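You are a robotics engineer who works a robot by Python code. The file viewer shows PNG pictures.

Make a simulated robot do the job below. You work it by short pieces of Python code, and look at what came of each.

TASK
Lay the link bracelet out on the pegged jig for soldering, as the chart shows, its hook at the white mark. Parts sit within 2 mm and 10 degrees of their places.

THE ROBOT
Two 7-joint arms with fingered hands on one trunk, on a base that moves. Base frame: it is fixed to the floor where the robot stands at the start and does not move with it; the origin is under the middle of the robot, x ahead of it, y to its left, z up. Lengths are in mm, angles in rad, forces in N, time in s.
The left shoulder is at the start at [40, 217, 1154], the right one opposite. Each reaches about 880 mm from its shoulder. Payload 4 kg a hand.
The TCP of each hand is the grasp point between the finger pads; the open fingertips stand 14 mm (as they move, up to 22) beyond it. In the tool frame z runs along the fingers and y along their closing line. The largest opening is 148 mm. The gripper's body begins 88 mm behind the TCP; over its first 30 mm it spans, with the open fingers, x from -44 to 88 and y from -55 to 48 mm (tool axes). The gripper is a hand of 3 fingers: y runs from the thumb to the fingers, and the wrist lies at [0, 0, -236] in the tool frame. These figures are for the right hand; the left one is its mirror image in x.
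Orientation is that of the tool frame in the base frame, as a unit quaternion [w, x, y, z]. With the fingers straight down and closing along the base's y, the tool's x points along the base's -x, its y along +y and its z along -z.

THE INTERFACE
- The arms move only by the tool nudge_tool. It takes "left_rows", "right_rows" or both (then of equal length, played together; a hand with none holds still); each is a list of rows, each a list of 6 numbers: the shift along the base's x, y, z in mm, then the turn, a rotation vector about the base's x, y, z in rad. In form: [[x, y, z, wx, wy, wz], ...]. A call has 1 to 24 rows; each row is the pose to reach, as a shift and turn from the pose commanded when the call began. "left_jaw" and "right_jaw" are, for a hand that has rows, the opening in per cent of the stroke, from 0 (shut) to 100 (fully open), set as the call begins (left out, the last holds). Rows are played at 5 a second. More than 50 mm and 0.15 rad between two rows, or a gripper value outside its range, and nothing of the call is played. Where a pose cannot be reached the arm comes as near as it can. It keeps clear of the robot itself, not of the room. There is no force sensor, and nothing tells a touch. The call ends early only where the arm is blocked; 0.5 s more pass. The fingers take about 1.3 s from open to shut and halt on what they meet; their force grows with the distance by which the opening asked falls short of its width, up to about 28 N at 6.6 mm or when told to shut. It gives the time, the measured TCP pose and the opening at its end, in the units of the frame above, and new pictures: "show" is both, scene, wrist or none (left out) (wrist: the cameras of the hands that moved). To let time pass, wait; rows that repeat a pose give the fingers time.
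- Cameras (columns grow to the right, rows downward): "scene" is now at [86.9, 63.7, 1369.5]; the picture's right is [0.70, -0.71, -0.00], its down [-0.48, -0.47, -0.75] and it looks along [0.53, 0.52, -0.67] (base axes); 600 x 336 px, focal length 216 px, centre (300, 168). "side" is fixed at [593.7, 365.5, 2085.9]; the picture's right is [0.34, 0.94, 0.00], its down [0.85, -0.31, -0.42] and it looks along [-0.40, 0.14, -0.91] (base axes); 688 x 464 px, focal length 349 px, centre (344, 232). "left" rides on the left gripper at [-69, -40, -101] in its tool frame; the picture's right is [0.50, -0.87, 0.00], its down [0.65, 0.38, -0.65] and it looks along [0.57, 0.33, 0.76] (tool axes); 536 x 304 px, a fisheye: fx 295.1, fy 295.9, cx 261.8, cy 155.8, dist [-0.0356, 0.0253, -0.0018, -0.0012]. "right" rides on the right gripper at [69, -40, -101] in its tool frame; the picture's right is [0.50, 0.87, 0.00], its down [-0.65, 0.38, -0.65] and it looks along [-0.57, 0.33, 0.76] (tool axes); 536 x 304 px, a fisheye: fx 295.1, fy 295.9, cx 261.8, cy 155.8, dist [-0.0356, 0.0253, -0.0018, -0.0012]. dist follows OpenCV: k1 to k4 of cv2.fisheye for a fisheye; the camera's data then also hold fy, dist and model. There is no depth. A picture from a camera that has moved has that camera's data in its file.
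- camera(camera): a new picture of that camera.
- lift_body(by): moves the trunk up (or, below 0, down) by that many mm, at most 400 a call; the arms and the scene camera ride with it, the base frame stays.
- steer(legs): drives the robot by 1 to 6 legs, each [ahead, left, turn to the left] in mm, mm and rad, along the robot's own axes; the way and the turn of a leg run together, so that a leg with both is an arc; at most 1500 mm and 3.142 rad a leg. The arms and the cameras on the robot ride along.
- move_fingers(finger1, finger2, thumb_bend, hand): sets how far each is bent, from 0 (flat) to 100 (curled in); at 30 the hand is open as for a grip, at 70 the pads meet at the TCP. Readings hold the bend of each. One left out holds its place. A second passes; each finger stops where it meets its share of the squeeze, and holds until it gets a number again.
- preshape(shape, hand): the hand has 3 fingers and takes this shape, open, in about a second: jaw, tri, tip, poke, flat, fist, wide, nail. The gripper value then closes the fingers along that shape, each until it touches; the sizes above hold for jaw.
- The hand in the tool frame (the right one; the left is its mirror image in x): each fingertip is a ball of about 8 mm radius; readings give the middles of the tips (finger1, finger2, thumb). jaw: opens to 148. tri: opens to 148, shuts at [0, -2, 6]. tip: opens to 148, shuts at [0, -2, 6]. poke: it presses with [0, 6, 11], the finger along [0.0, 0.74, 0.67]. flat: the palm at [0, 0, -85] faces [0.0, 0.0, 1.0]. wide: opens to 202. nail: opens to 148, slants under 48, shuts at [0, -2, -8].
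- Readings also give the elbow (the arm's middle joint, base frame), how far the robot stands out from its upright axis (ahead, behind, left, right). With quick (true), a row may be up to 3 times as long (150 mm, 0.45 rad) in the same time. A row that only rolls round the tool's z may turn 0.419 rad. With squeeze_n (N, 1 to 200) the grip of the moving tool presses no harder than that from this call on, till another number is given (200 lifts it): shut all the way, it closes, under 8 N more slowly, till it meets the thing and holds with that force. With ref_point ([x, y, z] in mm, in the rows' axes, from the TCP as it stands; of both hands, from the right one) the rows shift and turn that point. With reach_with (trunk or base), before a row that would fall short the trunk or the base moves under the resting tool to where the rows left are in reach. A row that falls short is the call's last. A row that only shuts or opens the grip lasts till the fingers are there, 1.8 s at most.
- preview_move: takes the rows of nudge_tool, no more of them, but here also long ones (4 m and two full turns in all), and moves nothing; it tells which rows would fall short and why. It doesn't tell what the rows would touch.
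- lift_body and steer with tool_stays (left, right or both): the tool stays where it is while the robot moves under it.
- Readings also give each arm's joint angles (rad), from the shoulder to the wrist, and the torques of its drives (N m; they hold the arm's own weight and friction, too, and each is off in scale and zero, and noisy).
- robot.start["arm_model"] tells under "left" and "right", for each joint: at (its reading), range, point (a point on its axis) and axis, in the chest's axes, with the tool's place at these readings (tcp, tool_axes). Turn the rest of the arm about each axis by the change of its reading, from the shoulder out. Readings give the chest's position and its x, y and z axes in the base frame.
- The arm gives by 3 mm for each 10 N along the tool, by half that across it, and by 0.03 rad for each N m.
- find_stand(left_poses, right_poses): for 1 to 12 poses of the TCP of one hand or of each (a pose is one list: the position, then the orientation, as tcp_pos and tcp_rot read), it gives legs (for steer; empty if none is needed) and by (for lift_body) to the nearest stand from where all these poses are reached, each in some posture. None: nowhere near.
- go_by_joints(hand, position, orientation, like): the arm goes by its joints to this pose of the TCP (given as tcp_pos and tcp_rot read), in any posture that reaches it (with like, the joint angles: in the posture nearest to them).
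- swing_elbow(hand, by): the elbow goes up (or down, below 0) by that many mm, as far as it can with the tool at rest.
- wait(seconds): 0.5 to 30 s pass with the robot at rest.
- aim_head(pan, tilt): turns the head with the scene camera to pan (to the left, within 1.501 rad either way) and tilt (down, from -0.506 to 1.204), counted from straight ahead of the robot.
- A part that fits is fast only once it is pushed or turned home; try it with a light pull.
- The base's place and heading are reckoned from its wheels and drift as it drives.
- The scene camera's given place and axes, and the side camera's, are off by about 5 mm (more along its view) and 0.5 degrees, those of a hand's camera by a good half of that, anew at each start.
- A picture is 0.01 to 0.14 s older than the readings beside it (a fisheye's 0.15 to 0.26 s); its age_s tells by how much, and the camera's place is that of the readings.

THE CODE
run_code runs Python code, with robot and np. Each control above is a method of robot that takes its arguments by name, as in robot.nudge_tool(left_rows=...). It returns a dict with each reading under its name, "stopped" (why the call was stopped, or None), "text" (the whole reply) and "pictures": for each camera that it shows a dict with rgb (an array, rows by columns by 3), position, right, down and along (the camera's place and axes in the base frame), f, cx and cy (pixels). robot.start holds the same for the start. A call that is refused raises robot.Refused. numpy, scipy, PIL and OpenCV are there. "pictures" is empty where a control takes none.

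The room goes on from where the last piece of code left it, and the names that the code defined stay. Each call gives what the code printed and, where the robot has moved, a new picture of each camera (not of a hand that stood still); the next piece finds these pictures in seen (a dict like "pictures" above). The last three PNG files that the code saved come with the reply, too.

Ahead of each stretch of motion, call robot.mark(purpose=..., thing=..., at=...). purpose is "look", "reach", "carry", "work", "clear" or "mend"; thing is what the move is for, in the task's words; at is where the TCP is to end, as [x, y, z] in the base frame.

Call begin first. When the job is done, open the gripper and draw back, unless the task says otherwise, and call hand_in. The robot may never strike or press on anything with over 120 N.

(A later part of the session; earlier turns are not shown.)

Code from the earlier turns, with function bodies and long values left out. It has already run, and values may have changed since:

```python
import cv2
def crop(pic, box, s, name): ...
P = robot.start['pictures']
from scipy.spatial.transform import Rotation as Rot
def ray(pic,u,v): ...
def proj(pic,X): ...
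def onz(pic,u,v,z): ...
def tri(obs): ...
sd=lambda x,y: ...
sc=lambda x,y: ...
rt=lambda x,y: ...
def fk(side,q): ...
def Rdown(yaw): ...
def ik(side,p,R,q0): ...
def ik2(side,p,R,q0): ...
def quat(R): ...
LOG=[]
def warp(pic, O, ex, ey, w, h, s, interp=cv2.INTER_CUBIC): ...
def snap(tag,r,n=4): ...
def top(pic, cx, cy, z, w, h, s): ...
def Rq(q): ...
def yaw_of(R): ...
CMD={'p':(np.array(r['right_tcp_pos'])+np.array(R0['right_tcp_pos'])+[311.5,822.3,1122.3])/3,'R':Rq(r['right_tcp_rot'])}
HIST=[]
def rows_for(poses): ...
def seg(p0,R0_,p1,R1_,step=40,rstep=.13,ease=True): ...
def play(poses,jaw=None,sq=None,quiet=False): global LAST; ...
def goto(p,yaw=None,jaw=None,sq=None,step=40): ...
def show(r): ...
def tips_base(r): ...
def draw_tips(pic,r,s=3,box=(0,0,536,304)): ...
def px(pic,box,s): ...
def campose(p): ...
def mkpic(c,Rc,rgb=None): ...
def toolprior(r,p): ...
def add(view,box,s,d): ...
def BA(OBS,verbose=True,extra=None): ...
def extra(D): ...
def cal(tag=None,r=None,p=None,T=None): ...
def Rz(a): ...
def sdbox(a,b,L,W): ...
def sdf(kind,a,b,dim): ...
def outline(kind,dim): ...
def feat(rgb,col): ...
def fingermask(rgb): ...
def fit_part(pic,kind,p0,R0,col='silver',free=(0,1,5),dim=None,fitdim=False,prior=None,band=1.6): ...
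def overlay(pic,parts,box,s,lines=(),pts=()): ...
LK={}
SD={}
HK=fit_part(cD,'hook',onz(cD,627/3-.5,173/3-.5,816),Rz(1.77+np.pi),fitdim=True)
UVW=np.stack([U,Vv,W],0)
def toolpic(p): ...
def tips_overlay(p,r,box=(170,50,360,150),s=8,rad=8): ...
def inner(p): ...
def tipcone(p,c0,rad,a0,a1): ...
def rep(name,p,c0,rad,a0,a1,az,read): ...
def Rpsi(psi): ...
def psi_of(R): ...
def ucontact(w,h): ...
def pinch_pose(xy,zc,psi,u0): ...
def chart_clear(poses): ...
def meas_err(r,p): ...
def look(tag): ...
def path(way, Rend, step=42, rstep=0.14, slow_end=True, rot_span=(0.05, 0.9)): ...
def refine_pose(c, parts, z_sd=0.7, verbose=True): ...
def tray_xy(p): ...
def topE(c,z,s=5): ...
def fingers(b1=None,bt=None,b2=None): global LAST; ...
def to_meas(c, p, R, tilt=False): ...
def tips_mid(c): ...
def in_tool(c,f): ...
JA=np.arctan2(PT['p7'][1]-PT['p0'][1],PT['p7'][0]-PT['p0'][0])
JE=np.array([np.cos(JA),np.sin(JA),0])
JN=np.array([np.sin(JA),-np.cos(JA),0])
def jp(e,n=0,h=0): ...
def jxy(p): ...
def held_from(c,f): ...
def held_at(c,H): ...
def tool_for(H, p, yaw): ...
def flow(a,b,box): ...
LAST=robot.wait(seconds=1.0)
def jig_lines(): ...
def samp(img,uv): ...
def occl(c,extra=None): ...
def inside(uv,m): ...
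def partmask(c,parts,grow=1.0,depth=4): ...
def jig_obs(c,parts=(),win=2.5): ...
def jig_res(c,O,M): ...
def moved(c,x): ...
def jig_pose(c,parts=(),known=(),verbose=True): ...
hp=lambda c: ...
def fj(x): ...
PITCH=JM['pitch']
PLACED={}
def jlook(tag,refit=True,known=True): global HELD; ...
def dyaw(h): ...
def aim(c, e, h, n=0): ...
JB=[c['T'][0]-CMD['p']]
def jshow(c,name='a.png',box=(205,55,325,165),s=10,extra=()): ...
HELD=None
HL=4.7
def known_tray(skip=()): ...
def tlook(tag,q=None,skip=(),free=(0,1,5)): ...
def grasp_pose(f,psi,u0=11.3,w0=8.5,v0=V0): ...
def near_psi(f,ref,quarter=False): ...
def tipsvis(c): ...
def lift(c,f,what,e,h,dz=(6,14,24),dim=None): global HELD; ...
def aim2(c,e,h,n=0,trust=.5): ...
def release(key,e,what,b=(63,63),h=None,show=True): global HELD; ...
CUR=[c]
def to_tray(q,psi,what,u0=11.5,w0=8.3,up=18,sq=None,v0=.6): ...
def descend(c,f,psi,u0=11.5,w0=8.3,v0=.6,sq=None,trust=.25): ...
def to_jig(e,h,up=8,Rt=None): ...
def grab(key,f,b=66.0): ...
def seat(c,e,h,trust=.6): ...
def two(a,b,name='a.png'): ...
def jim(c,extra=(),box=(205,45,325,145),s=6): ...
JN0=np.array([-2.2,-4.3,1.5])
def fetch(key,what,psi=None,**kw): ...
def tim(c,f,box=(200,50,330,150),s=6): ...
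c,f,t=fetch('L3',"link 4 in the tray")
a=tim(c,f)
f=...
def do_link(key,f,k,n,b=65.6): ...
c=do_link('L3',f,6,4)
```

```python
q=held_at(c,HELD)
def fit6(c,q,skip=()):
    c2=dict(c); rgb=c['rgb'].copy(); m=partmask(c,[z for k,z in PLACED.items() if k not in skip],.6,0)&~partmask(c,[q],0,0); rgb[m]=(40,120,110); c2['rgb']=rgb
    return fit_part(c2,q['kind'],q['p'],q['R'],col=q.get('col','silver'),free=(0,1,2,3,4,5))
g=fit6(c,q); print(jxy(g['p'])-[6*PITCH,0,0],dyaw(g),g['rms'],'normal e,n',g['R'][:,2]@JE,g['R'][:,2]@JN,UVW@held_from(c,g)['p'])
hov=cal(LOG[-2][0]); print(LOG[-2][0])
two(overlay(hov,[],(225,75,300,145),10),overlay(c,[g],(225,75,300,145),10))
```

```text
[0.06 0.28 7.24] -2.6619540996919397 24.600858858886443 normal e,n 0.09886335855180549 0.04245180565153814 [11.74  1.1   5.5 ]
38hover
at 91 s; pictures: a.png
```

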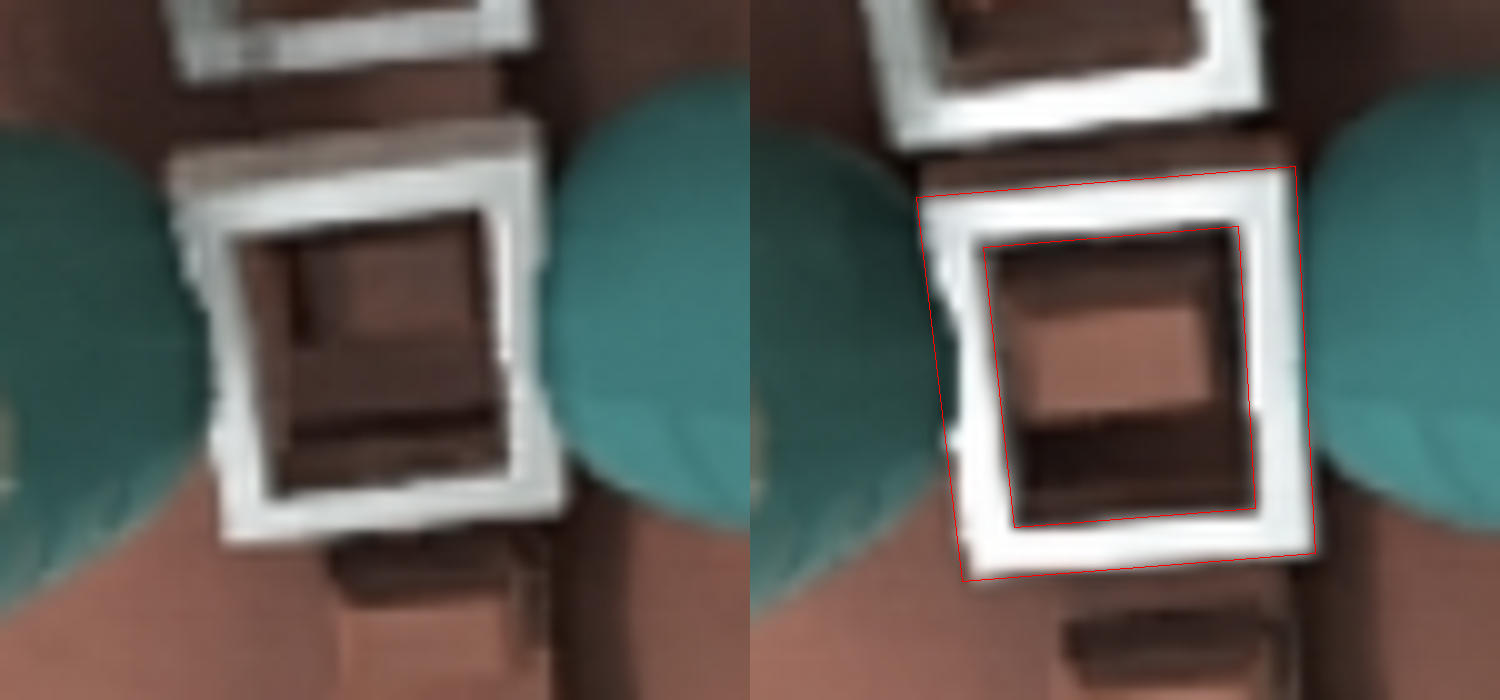

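```python
robot.mark(purpose="mend", thing="link 4, eased off the rib", at=[float(v) for v in c['T'][0]])
HELD=held_from(c,g); q=held_at(c,HELD); t=c['T'][0]; dR=Rz(np.radians(2.5))
p=CMD['p']+(q['p']-dR@(q['p']-t)-t)+JE*.9; R=dR@CMD['R']
play([(p+[0,0,.3],R),(p+[0,0,-.6],R)])
c=CUR[0]=jlook('mend',refit=False); g=fit6(c,held_at(c,HELD)); print(jxy(g['p'])-[6*PITCH,0,0],dyaw(g),g['rms'],'normal e,n',g['R'][:,2]@JE,g['R'][:,2]@JN,UVW@held_from(c,g)['p'])
overlay(c,[g],(215,45,310,145),9).save('a.png')
```

```text
t 92.0 tcp [431.7, 826.7, 836.5] err [-0.32 -0.97  4.09] rot err(mrad) [-7.  1. -6.] gap 15.4 stopped None
jig fix [ 0.11  1.1  -0.14  1.41  0.07  4.15] sd [0.1  0.18 0.18] {'side': 52, 'rib': 4, 'peg': 5, 'pt': 0} rms 0.29
held uvw [11.74  1.1   5.5 ] rms 24.6 | on jig e,n,h [127.42   0.41   6.54] yaw -0.1 | true-cmd [-2.32 -2.54  2.28]
[ 0.89 -0.11  6.41] 0.18746014356771923 19.356586706795042 normal e,n 0.057857542822447636 0.029519536374915084 [10.52  0.67  5.63]
at 93 s; pictures: scene, side, a.png
```

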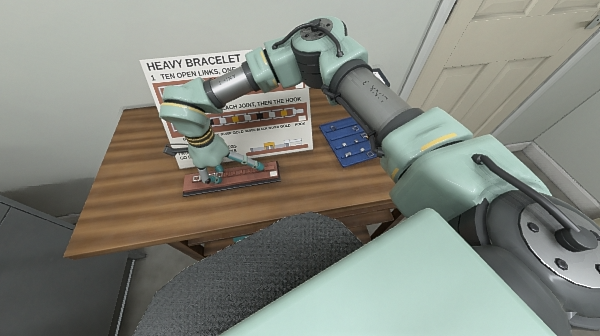

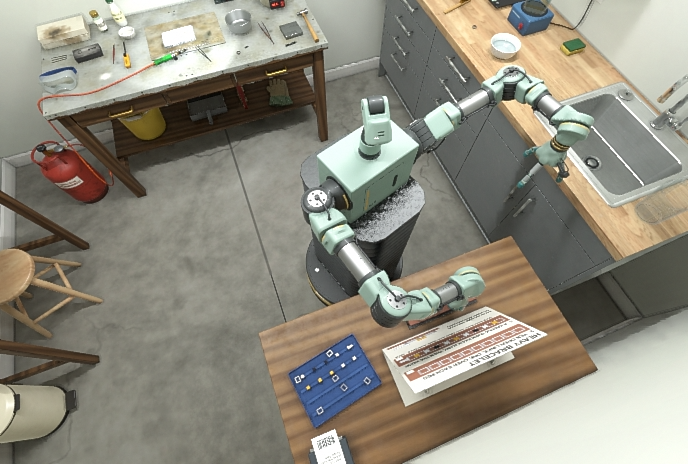

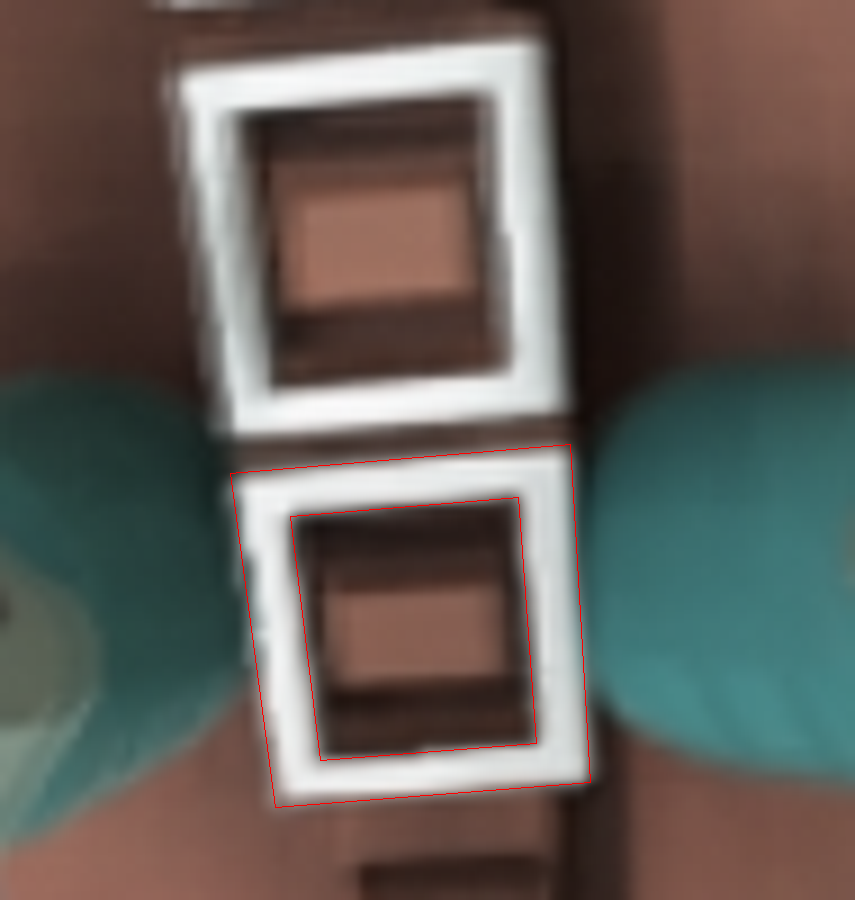

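```python
def snap(tag,r,n=3):
    ps=[]
    for i in range(12):
        p=robot.camera(camera='right')['pictures']['right']
        if ps:
            d=cv2.GaussianBlur(p['rgb'].astype(np.float32)-ps[-1]['rgb'],(0,0),1.2); d-=d.mean((0,1))
            if np.percentile(np.abs(d),99.7)>7: ps=[]
        ps.append(p)
        if len(ps)>=n: break
    if i>=n: print('(pictures until still:',i+1,')')
    p=dict(ps[-1]); p['rgb']=np.clip(np.mean([q['rgb'].astype(float) for q in ps],0)+.5,0,255).astype(np.uint8)
    LOG.append((tag,r,p)); return p
HELD=held_from(c,g)
c,f=release('L6',6*PITCH,"link 4 on its peg")
g=fit6(c,f,skip=('L6',)); print(jxy(g['p'])-[6*PITCH,0,0],dyaw(g),g['rms'],'normal e,n',g['R'][:,2]@JE,g['R'][:,2]@JN)
```

```text
t 94.5 bend [63.0, 2.0, 63.0] gap 21.0 f1 [11.08 18.41  4.3 ] th [  9.94 -17.01   5.4 ] None
jig fix [ 0.46 -0.47 -0.68 -0.52 -2.66  3.85] sd [0.12 0.19 0.17] {'side': 52, 'rib': 4, 'peg': 5, 'pt': 1} rms 0.54
lies at [-0.27  0.18  4.7 ] yaw 0.3 rms 24.2 | 6dof [-0.35  0.19  4.58] normal e,n [0.02 0.03] [(238, 107.5), (281, 106.5)]
[-0.33  0.19  4.62] 0.17008737048894318 23.26549003375727 normal e,n 0.02286849994328018 0.02538063440668204
at 94 s; pictures: scene, right, side, a.png
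```

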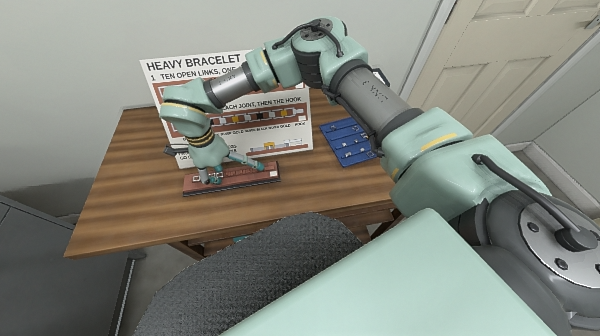

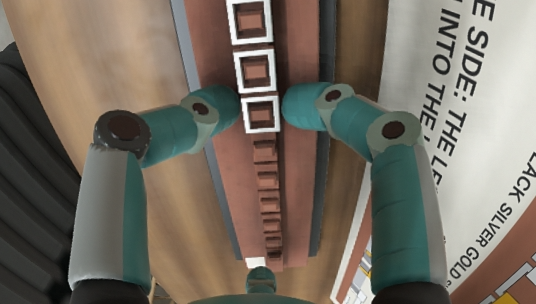

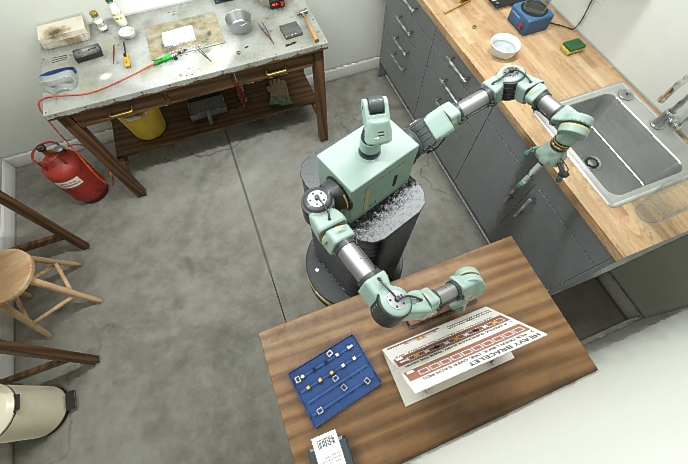

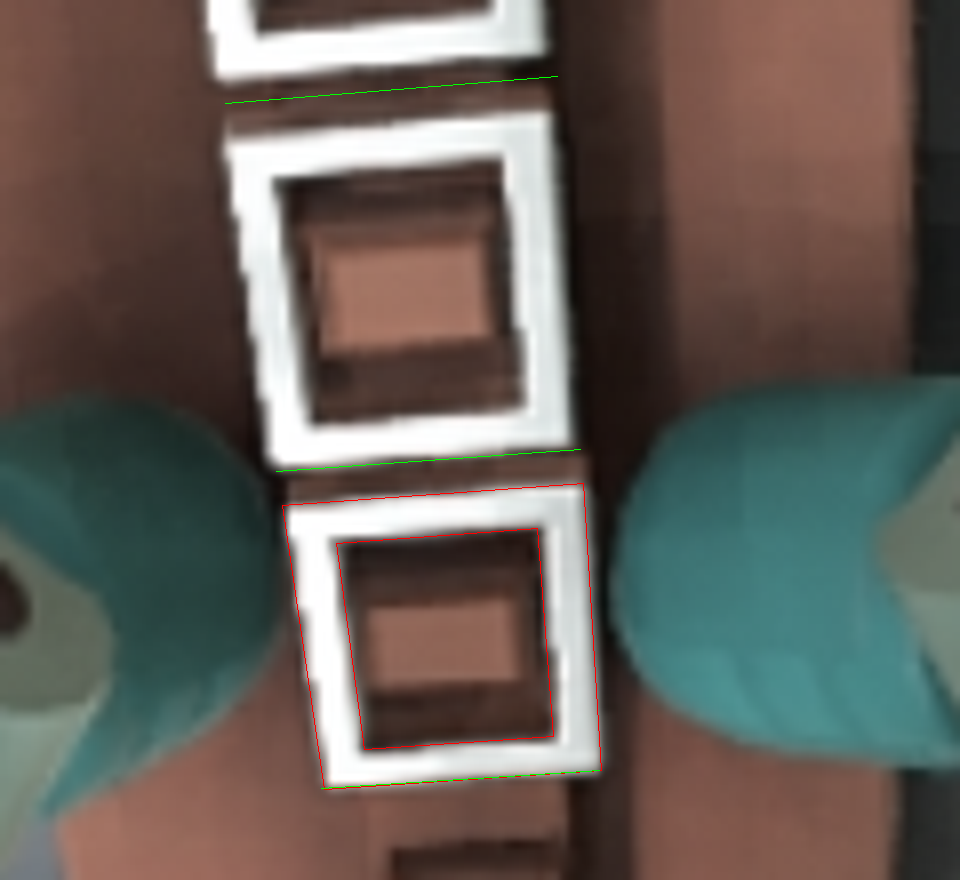

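```python
def masked(c,q,skip=()):
    c2=dict(c); rgb=c['rgb'].copy(); m=partmask(c,[z for k,z in PLACED.items() if k not in skip],.6,0)&~partmask(c,[q],0.3,0); rgb[m]=(40,120,110); c2['rgb']=rgb; return c2
def jlook(tag,refit=True,known=True):
    global HELD
    c=look(tag); t,R=c['T']; c.update(cal(p=c,T=(CMD['p']+JB[0],R)))
    parts=([hp(c)] if HELD is not None else [])+list(PLACED.values())
    c=jig_pose(c,parts,known=[q for q in PLACED.values() if q['kind']=='link'] if known else [],verbose=False)
    JB[0]=c['T'][0]-CMD['p']
    if HELD is not None:
        h=held_at(c,HELD)
        if refit:
            f=fit_part(masked(c,h),h['kind'],h['p'],h['R'],col=h.get('col','silver')); f['col']=h.get('col','silver'); HELD=held_from(c,f); h=f
        print(tag,'held uvw',UVW@HELD['p'],'rms',round(HELD['rms'],1),'| on jig e,n,h',jxy(h['p']),'yaw',round(dyaw(h),1),'| true-cmd',JB[0],'obs',len(c['O']))
    return c
def seat(c,e,h,trust=.8,fr=(.7,.35,.1,0),n=0):
    p,R=aim2(c,e,h,n,trust=trust); H=CMD['p'][2]-p[2]; print('step',p-CMD['p'])
    play([(p+[0,0,H*a],R) for a in fr],quiet=True); CUR[0]=jlook('seat'); return CUR[0]
def do_link(key,f,k,n,b=65.8):
    c,f=grab(key,f,b)
    ok,c,g=lift(c,f,f"link {n} to its peg",k*PITCH,HL)
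    if not ok: tim(c,g).save('a.png'); return None
    del LK[key]; to_jig(k*PITCH,HL,up=8); c=jlook('hover'); a=jim(c)
    err=jxy(held_at(c,HELD)['p'])-[k*PITCH,0,0]
    if np.abs(err[:2]).max()>3: a.save('a.png'); return c
    c=seat(c,k*PITCH+.15,HL+3.2,trust=.6)
    c=seat(c,k*PITCH+.15,HL-.3,trust=1,fr=(.85,.5,.2,0)); a=jim(c)
    err=jxy(held_at(c,HELD)['p'])-[k*PITCH,0,HL]
    if abs(err[0])<.8 and err[2]<.8 and HELD['rms']<40:
        c,f=release('L%d'%k,k*PITCH,f"link {n} on its peg",show=False); two(a,jim(c,[f]))
    else: a.save('a.png'); print('NOT RELEASED')
    return c
def tips_ok(t): return t[1][0]-t[0][0]>=44 and abs(t[1][0]+t[0][0]-521)<8 and abs(t[0][1]-t[1][1])<5
def centred(c,f,u0=11.5,w0=8.3):
    a,b=in_tool(c,f); return abs(a[0]-u0)<2 and abs(a[1]-.6)<1.6 and abs(a[2]-w0)<1.2
c,f,t=fetch('L10',"link 5 in the tray"); a=tim(c,f)
if tips_ok(t):
    descend(c,f,f['yaw'],trust=.7); c,f=tlook('L10g',f); cL10=c
    two(a,tim(c,f),'b.png')
    if centred(c,f): c=do_link('L10',f,5,5)
```

```text
20 rows, chart clear 27
t 99.0 tcp [614.7, 274.1, 837.4] err [ 0.65 -1.53  0.8 ] rot err(mrad) [-1.  2. -3.] gap 20.8 stopped None
(pictures until still: 5 )
pose fix [-1.08 -0.94  0.12 -0.08  0.12  0.06] n 1 rms px 0.02
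part [611.56 286.44 812.9 ] moved [0.01 0.01 0.  ] in tool [12.57  1.51 25.87] -0.1 rms 14.1 true-cmd [-1.48 -1.78  2.19]
[(237, 105.5), (285, 106.0)] [63.0, 2.0, 63.0] [ 10.76  17.76   6.2   10.74 -18.4    6.5 ]
step [  0.43   0.83 -17.71]
t 100.2 tcp [613.6, 275.3, 820.6] err [-0.88 -1.16  1.71] rot err(mrad) [-1.  2. -0.] gap 20.8 stopped None
(pictures until still: 6 )
pose fix [-0.93  0.36 -0.12 -0.    0.03  0.04] n 1 rms px 0.01
part [611.55 286.42 812.9 ] moved [-0.   -0.02  0.  ] in tool [11.43  1.53  7.67] -0.2 rms 15.4 true-cmd [-2.18 -1.54  1.7 ]
t 101.3 bend [65.0, 2.0, 65.0] gap 15.1 f1 [ 9.   15.01  5.1 ] th [  9.48 -14.62   5.8 ] None
(pictures until still: 5 )
part [611.57 285.53 812.9 ] moved [ 0.01 -0.89  0.  ] in tool [10.83  0.87  7.47] -0.1 rms 15.6 true-cmd [-1.64 -1.71  1.49]
t 102.5 tcp [615.2, 275.7, 844.4] err [ 0.72 -0.76  1.51] rot err(mrad) [-1.  2. -0.] gap 15.3 stopped None
(pictures until still: 11 )
in hand [11.07 -0.48  7.47] -4.8 before [10.83  0.87  7.47] rms 20.2 6dof [11.63 -0.54  6.57] normal uv [ 0.  -0.1] [66.0, 2.0, 65.0]
18 rows, chart clear 31
t 106.9 tcp [435.8, 808.7, 842.2] err [0.25 1.54 0.93] rot err(mrad) [-2. -4.  1.] gap 15.3 stopped None
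hover held uvw [12.75 -2.12  7.47] rms 40.6 | on jig e,n,h [107.98  -0.56  11.61] yaw 2.7 | true-cmd [-1.   -2.26  0.42] obs 55
at 107 s; pictures: scene, right, side, b.png, a.png
```

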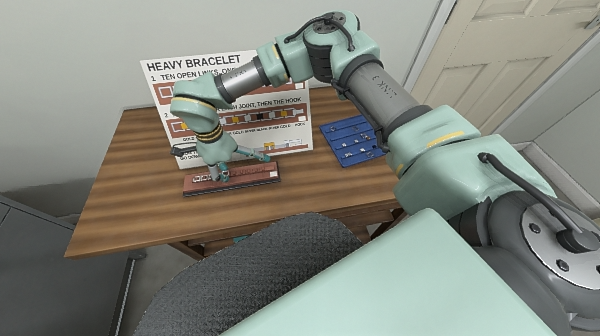

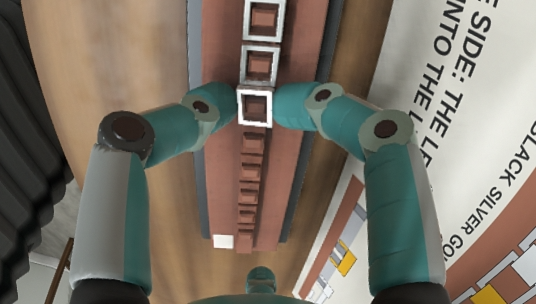

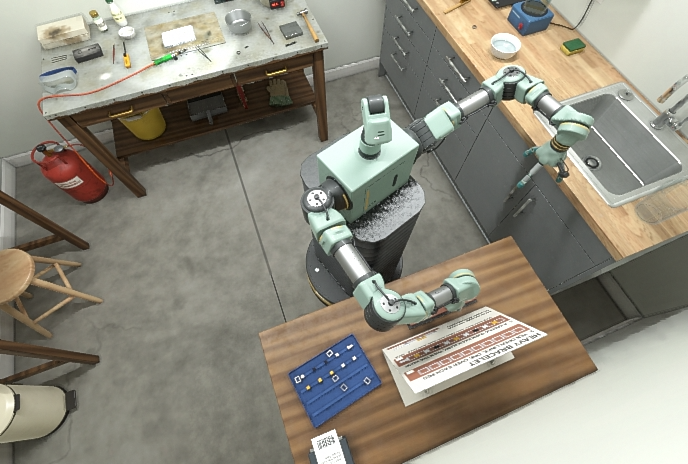

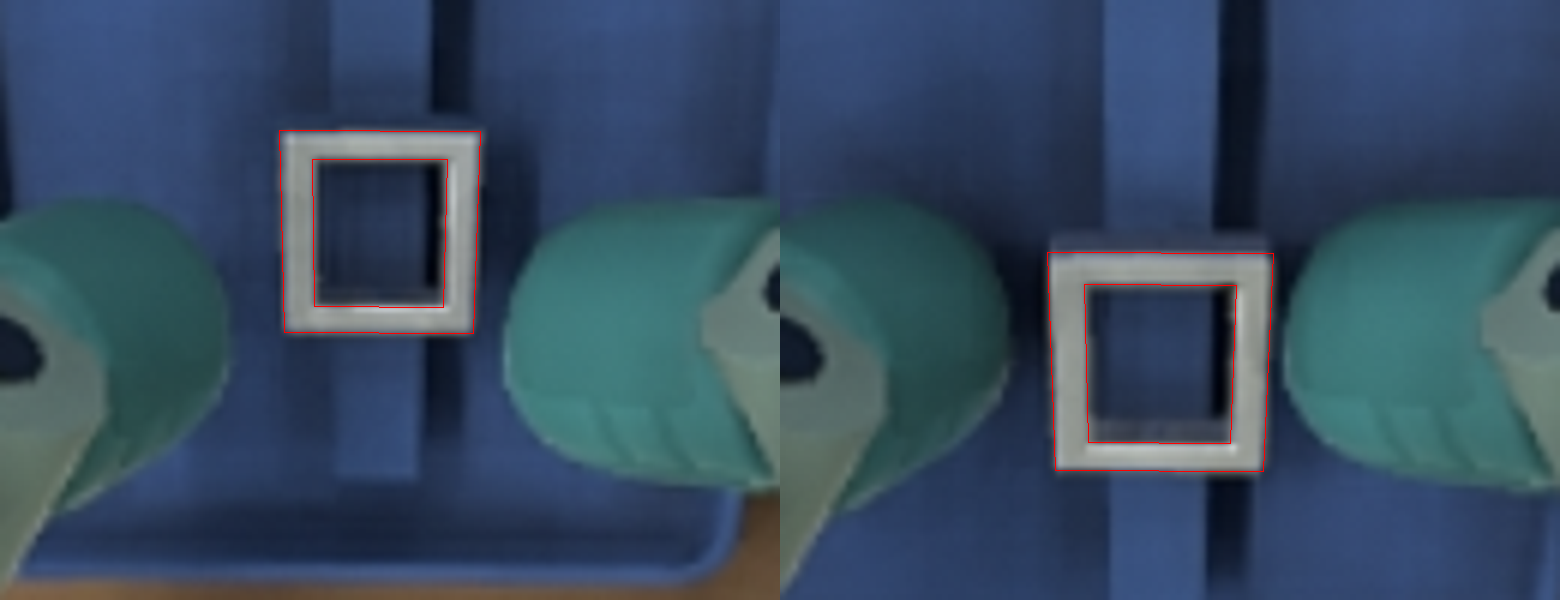

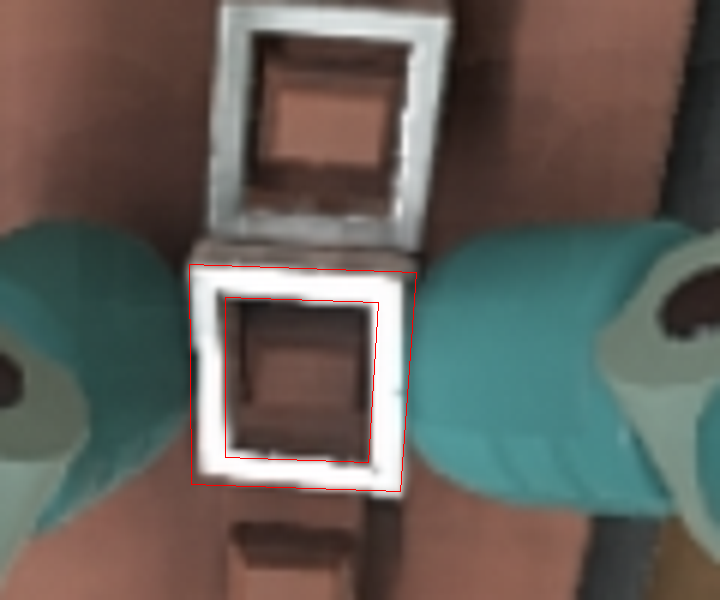

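```python
print(LAST['right_bend'],LAST['right_finger_gap'],(np.array(LAST['right_fingertips'])@UVW.T)[[0,2]].ravel(),tipsvis(c))
for h_ in HIST[-2:]: print((np.array(h_[2]['right_fingertips'])@UVW.T)[[0,2]].ravel())
g=fit6(c,held_at(c,HELD)); print(jxy(g['p'])-[5*PITCH,0,0],dyaw(g),g['rms'],'normal e,n',g['R'][:,2]@JE,g['R'][:,2]@JN,UVW@held_from(c,g)['p'])
two(overlay(cal(LOG[-2][0]),[],(215,72,300,142),9),overlay(c,[g],(215,72,300,142),9))
```

```text
[66.0, 2.0, 65.0] 15.3 [ 10.12  12.08   5.1   10.74 -18.4    6.8 ] [(236, 103.5), (271, 105.5)]
[  8.37  14.3    4.8    9.04 -16.26   6.4 ]
[ 10.12  12.08   5.1   10.74 -18.4    6.8 ]
[ 2.93 -0.62 10.63] 5.547671817443458 24.790579875780498 normal e,n -0.022068651055206483 -0.1856273970513665 [12.16 -2.23  8.45]
at 107 s; pictures: a.png
```

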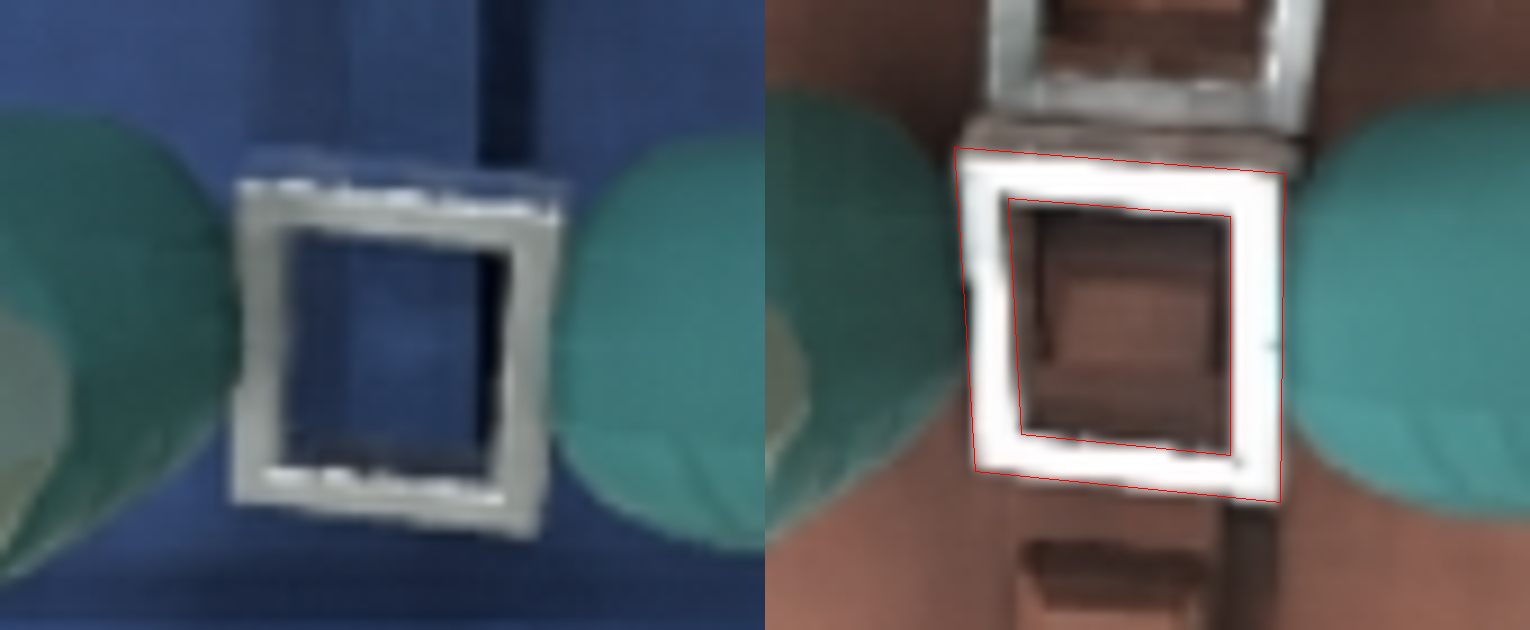

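```python
def aim6(c,e,h,n=0,trust=.7,level=1.0,bias=(.015,.02)):
    q=held_at(c,HELD); t,R=c['T']; nz=q['R'][:,2]-bias[0]*JE-bias[1]*JN; nz/=np.linalg.norm(nz)
    L=Rot.from_rotvec(np.cross(nz,[0,0,1])*level).as_matrix(); q2=dict(q,R=L@q['R']); dR=Rz(-np.radians(dyaw(q2)))@L
    tn=jp(e,n,h)-dR@(q['p']-t); off=t-c['cmd'][0]
    return c['cmd'][0]+tn-t+(1-trust)*(off-JN0), dR@c['cmd'][1]
def jlook6(tag,e):
    global HELD
    c=jlook(tag,refit=False); g=fit6(c,held_at(c,HELD)); g['col']=HELD.get('col','silver'); HELD=held_from(c,g); CUR[0]=c
    print('  6dof',jxy(g['p'])-[e,0,0],'yaw',round(dyaw(g),1),'rms',round(g['rms'],1),'normal e,n',np.array([g['R'][:,2]@JE,g['R'][:,2]@JN]),'uvw',UVW@HELD['p'])
    return c
HELD=held_from(c,g)
p,R=aim6(c,5*PITCH+.15,HL+4.5); print(p-CMD['p'])
play(seg(CMD['p'],CMD['R'],p+[0,0,1],R,rstep=.08)+[(p,R)]); c=jlook6('level',5*PITCH); jim(c,s=8).save('a.png')
```

```text
[ 1.61 -2.26 -2.16]
t 108.1 tcp [436.4, 804.5, 841.1] err [-0.76 -0.4   2.  ] rot err(mrad) [-2. -5.  4.] gap 15.3 stopped None
(pictures until still: 12 )
level held uvw [12.16 -2.23  8.45] rms 24.8 | on jig e,n,h [104.09   1.44  10.12] yaw 0.1 | true-cmd [ 0.09 -3.33  1.69] obs 31
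  6dof [-0.35  1.45 10.16] yaw -0.2 rms 38.5 normal e,n [0.01 0.02] uvw [12.18 -2.24  8.42]
at 108 s; pictures: scene, right, side, a.png
```

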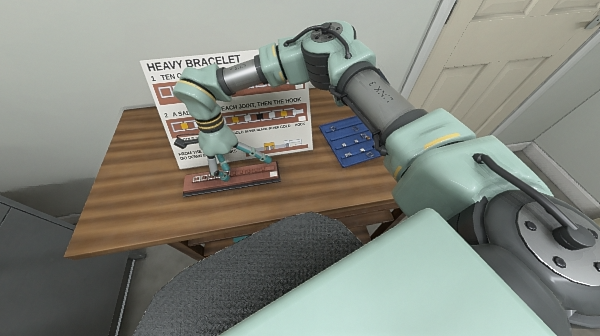

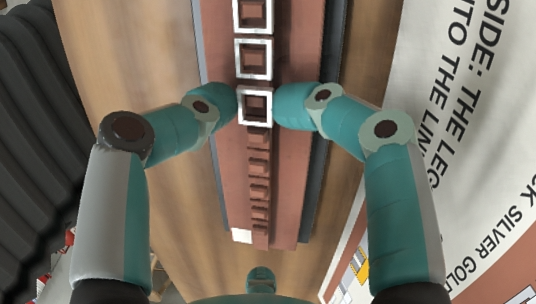

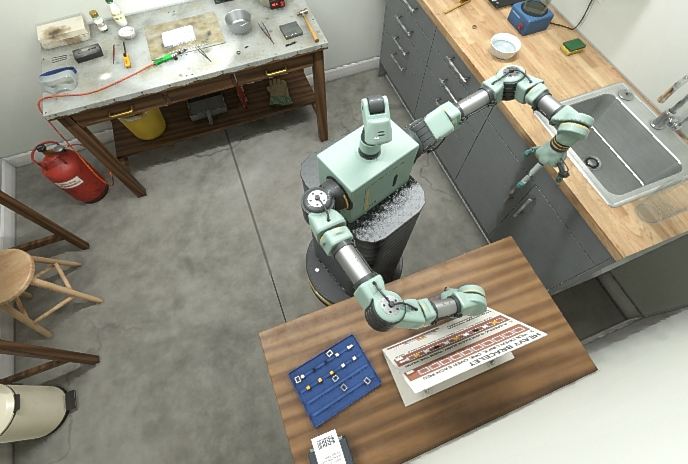

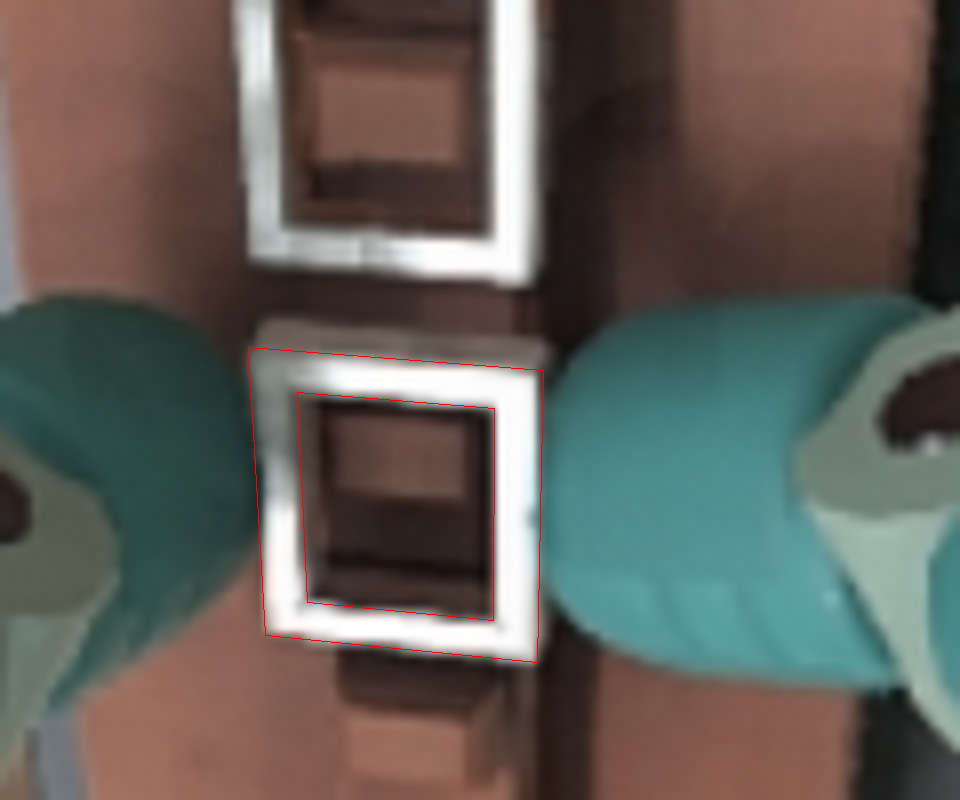

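```python
c=jlook6('level2',5*PITCH)
p,R=aim6(c,5*PITCH+.15,HL+3,trust=1,level=0); print(p-CMD['p'])
play([(p+[0,0,1.2],R),(p,R)],quiet=True); c=jlook6('s1',5*PITCH); a=jim(c)
p,R=aim6(c,5*PITCH+.15,HL-.3,trust=1,level=0); print(p-CMD['p']); H=CMD['p'][2]-p[2]
play([(p+[0,0,H*k],R) for k in (.85,.5,.2,0)],quiet=True); c=jlook6('s2',5*PITCH); two(a,jim(c))
```

```text
level2 held uvw [12.18 -2.24  8.42] rms 38.5 | on jig e,n,h [104.32   1.58  10.31] yaw -0.3 | true-cmd [ 0.2  -3.13  1.85] obs 23
  6dof [ 0.02  1.63 10.56] yaw -0.2 rms 38.2 normal e,n [0.01 0.02] uvw [12.34 -2.24  8.16]
[-1.6   0.09 -2.86]
(pictures until still: 4 )
s1 held uvw [12.34 -2.24  8.16] rms 38.2 | on jig e,n,h [104.06  -1.29   6.92] yaw -0.3 | true-cmd [-1.13 -3.73  1.07] obs 52
  6dof [-2.24  0.75  6.33] yaw 1.3 rms 30.3 normal e,n [0.12 0.14] uvw [10.53 -0.1   8.35]
[-1.06  2.33 -1.93]
s2 held uvw [10.53 -0.1   8.35] rms 30.3 | on jig e,n,h [104.86   0.12   4.25] yaw -0.1 | true-cmd [-1.05 -3.44  0.97] obs 52
  6dof [1.61 0.79 7.44] yaw 0.5 rms 31.2 normal e,n [0.02 0.12] uvw [11.68 -0.12  5.08]
at 111 s; pictures: scene, right, side, a.png
```

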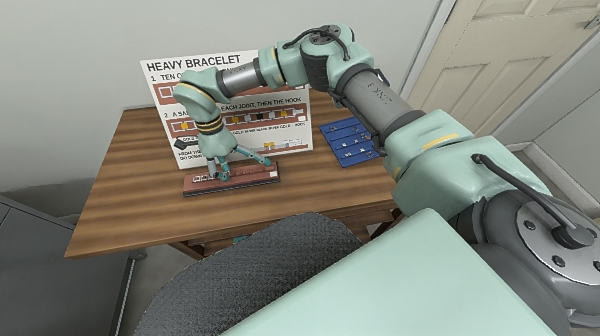

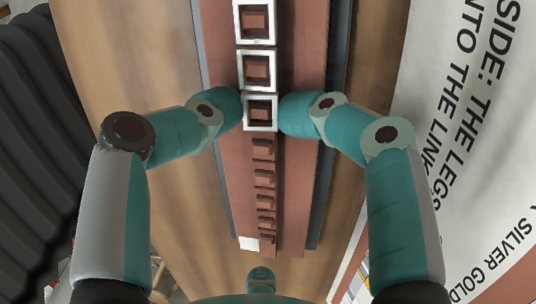

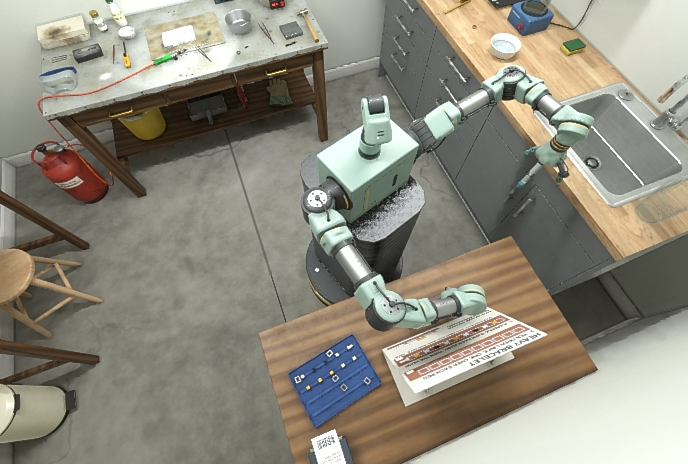

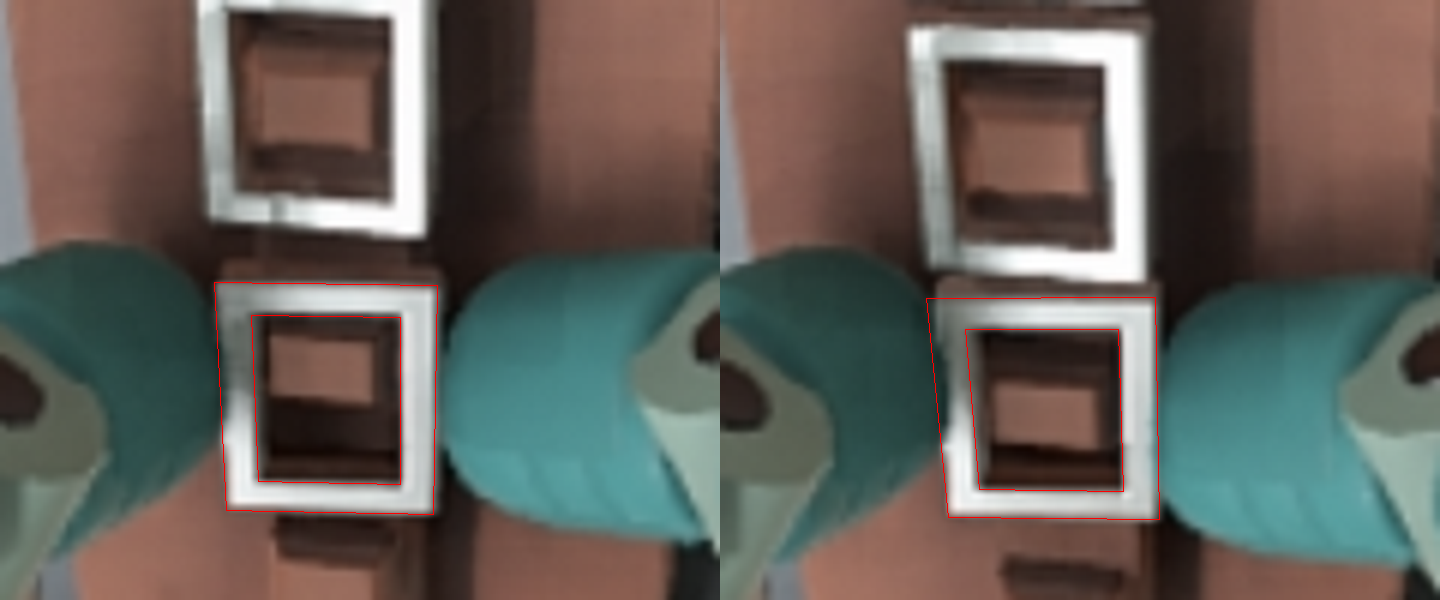

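```python
c,f=release('L5',5*PITCH,"link 5 on its peg")
g=fit6(c,f,skip=('L5',)); print(jxy(g['p'])-[5*PITCH,0,0],dyaw(g),g['rms'],'normal e,n',g['R'][:,2]@JE,g['R'][:,2]@JN)
```

```text
t 112.3 bend [65.0, 2.0, 63.0] gap 17.8 f1 [ 9.44 14.45  4.8 ] th [ 11.07 -17.97   6.5 ] None
lies at [0.37 0.43 4.7 ] yaw 0.1 rms 29.1 | 6dof [ 6.78  1.92 11.04] normal e,n [ 0.34 -0.21] [(236, 105.5), (278, 109.0)]
[0.2  0.39 4.46] -0.11497529716821475 25.748594015518286 normal e,n 0.022085736482242647 0.027608098328385147
at 112 s; pictures: scene, side, a.png
```

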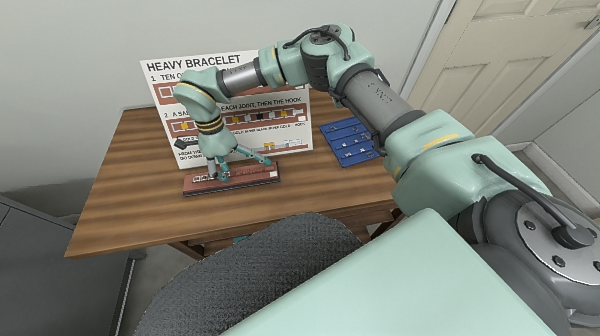

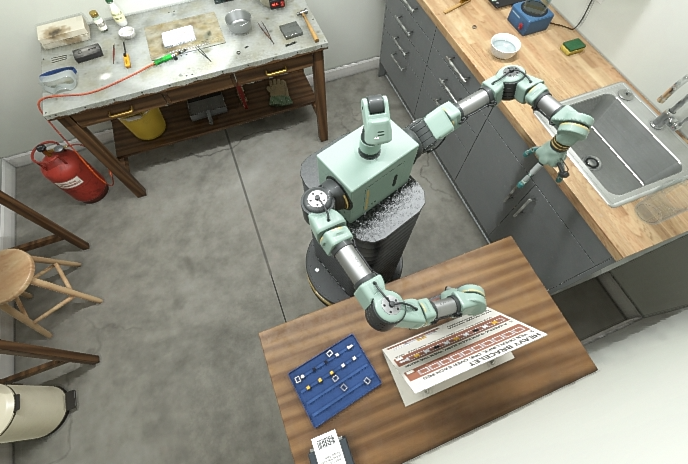

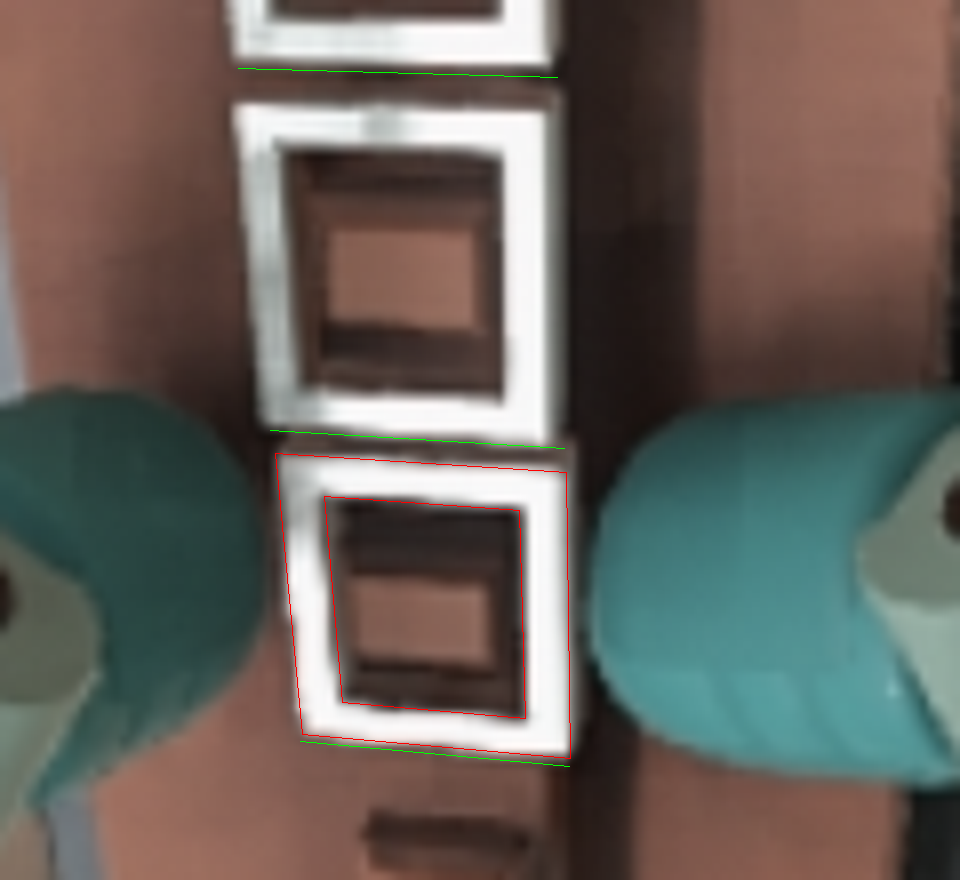

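```python
JN0=np.array([-1.7,-3.6,1.4])
def release(key,e,what,b=(63,63),h=None,show=True):
    global HELD
    q=held_at(CUR[0],HELD); robot.mark(purpose="clear", thing=what, at=[float(v) for v in CUR[0]['T'][0]+[0,0,30]])
    fingers(*b); HELD=None; PLACED[key]=dict(q,kind='x')
    c=jlook('rel'); h=HL if h is None else h; col=q.get('col','silver')
    q0=dict(q,p=jp(e,0,h),R=Rz(JA+np.radians(dyaw(q))+(np.pi if q['R'][:,0]@JE<0 else 0)))
    f=fit_part(masked(c,q0,(key,)),q['kind'],q0['p'],q0['R'],col=col); f['col']=col
    f6=fit6(c,f,(key,))
    print('lies at',jxy(f['p'])-[e,0,0],'yaw',round(dyaw(f),1),'rms',round(f['rms'],1),'| 6dof',jxy(f6['p'])-[e,0,0],'normal e,n',np.array([f6['R'][:,2]@JE,f6['R'][:,2]@JN]),tipsvis(c))
    PLACED[key]=f
    if show: jshow(c,box=(205,35,325,145),s=8,extra=[f])
    return c,f
c,f,t=fetch('L4',"link 6 on the tray's floor",u0=12.3,w0=14.5,up=16)
overlay(c,[f],(130,10,400,170),5).save('a.png')
```

```text
17 rows, chart clear 17
t 116.9 tcp [561.1, 376.5, 834.3] err [-0.64 -2.55 -0.6 ] rot err(mrad) [-4.  2. -5.] gap 21.3 stopped None
(pictures until still: 4 )
pose fix [-2.87  1.73 -0.84 -0.49 -0.19  6.3 ] n 4 rms px 0.48
part [572.22 383.34 807.  ] moved [ 0.03 -0.13  0.  ] in tool [14.41  2.95 28.73] 0.1 rms 24.6 true-cmd [-3.64  0.51  0.88]
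[(238, 105.5), (284, 108.5)] [63.0, 2.0, 63.0] [ 10.71  17.85   6.    11.07 -17.97   6.5 ]
at 117 s; pictures: scene, right, side, a.png
```

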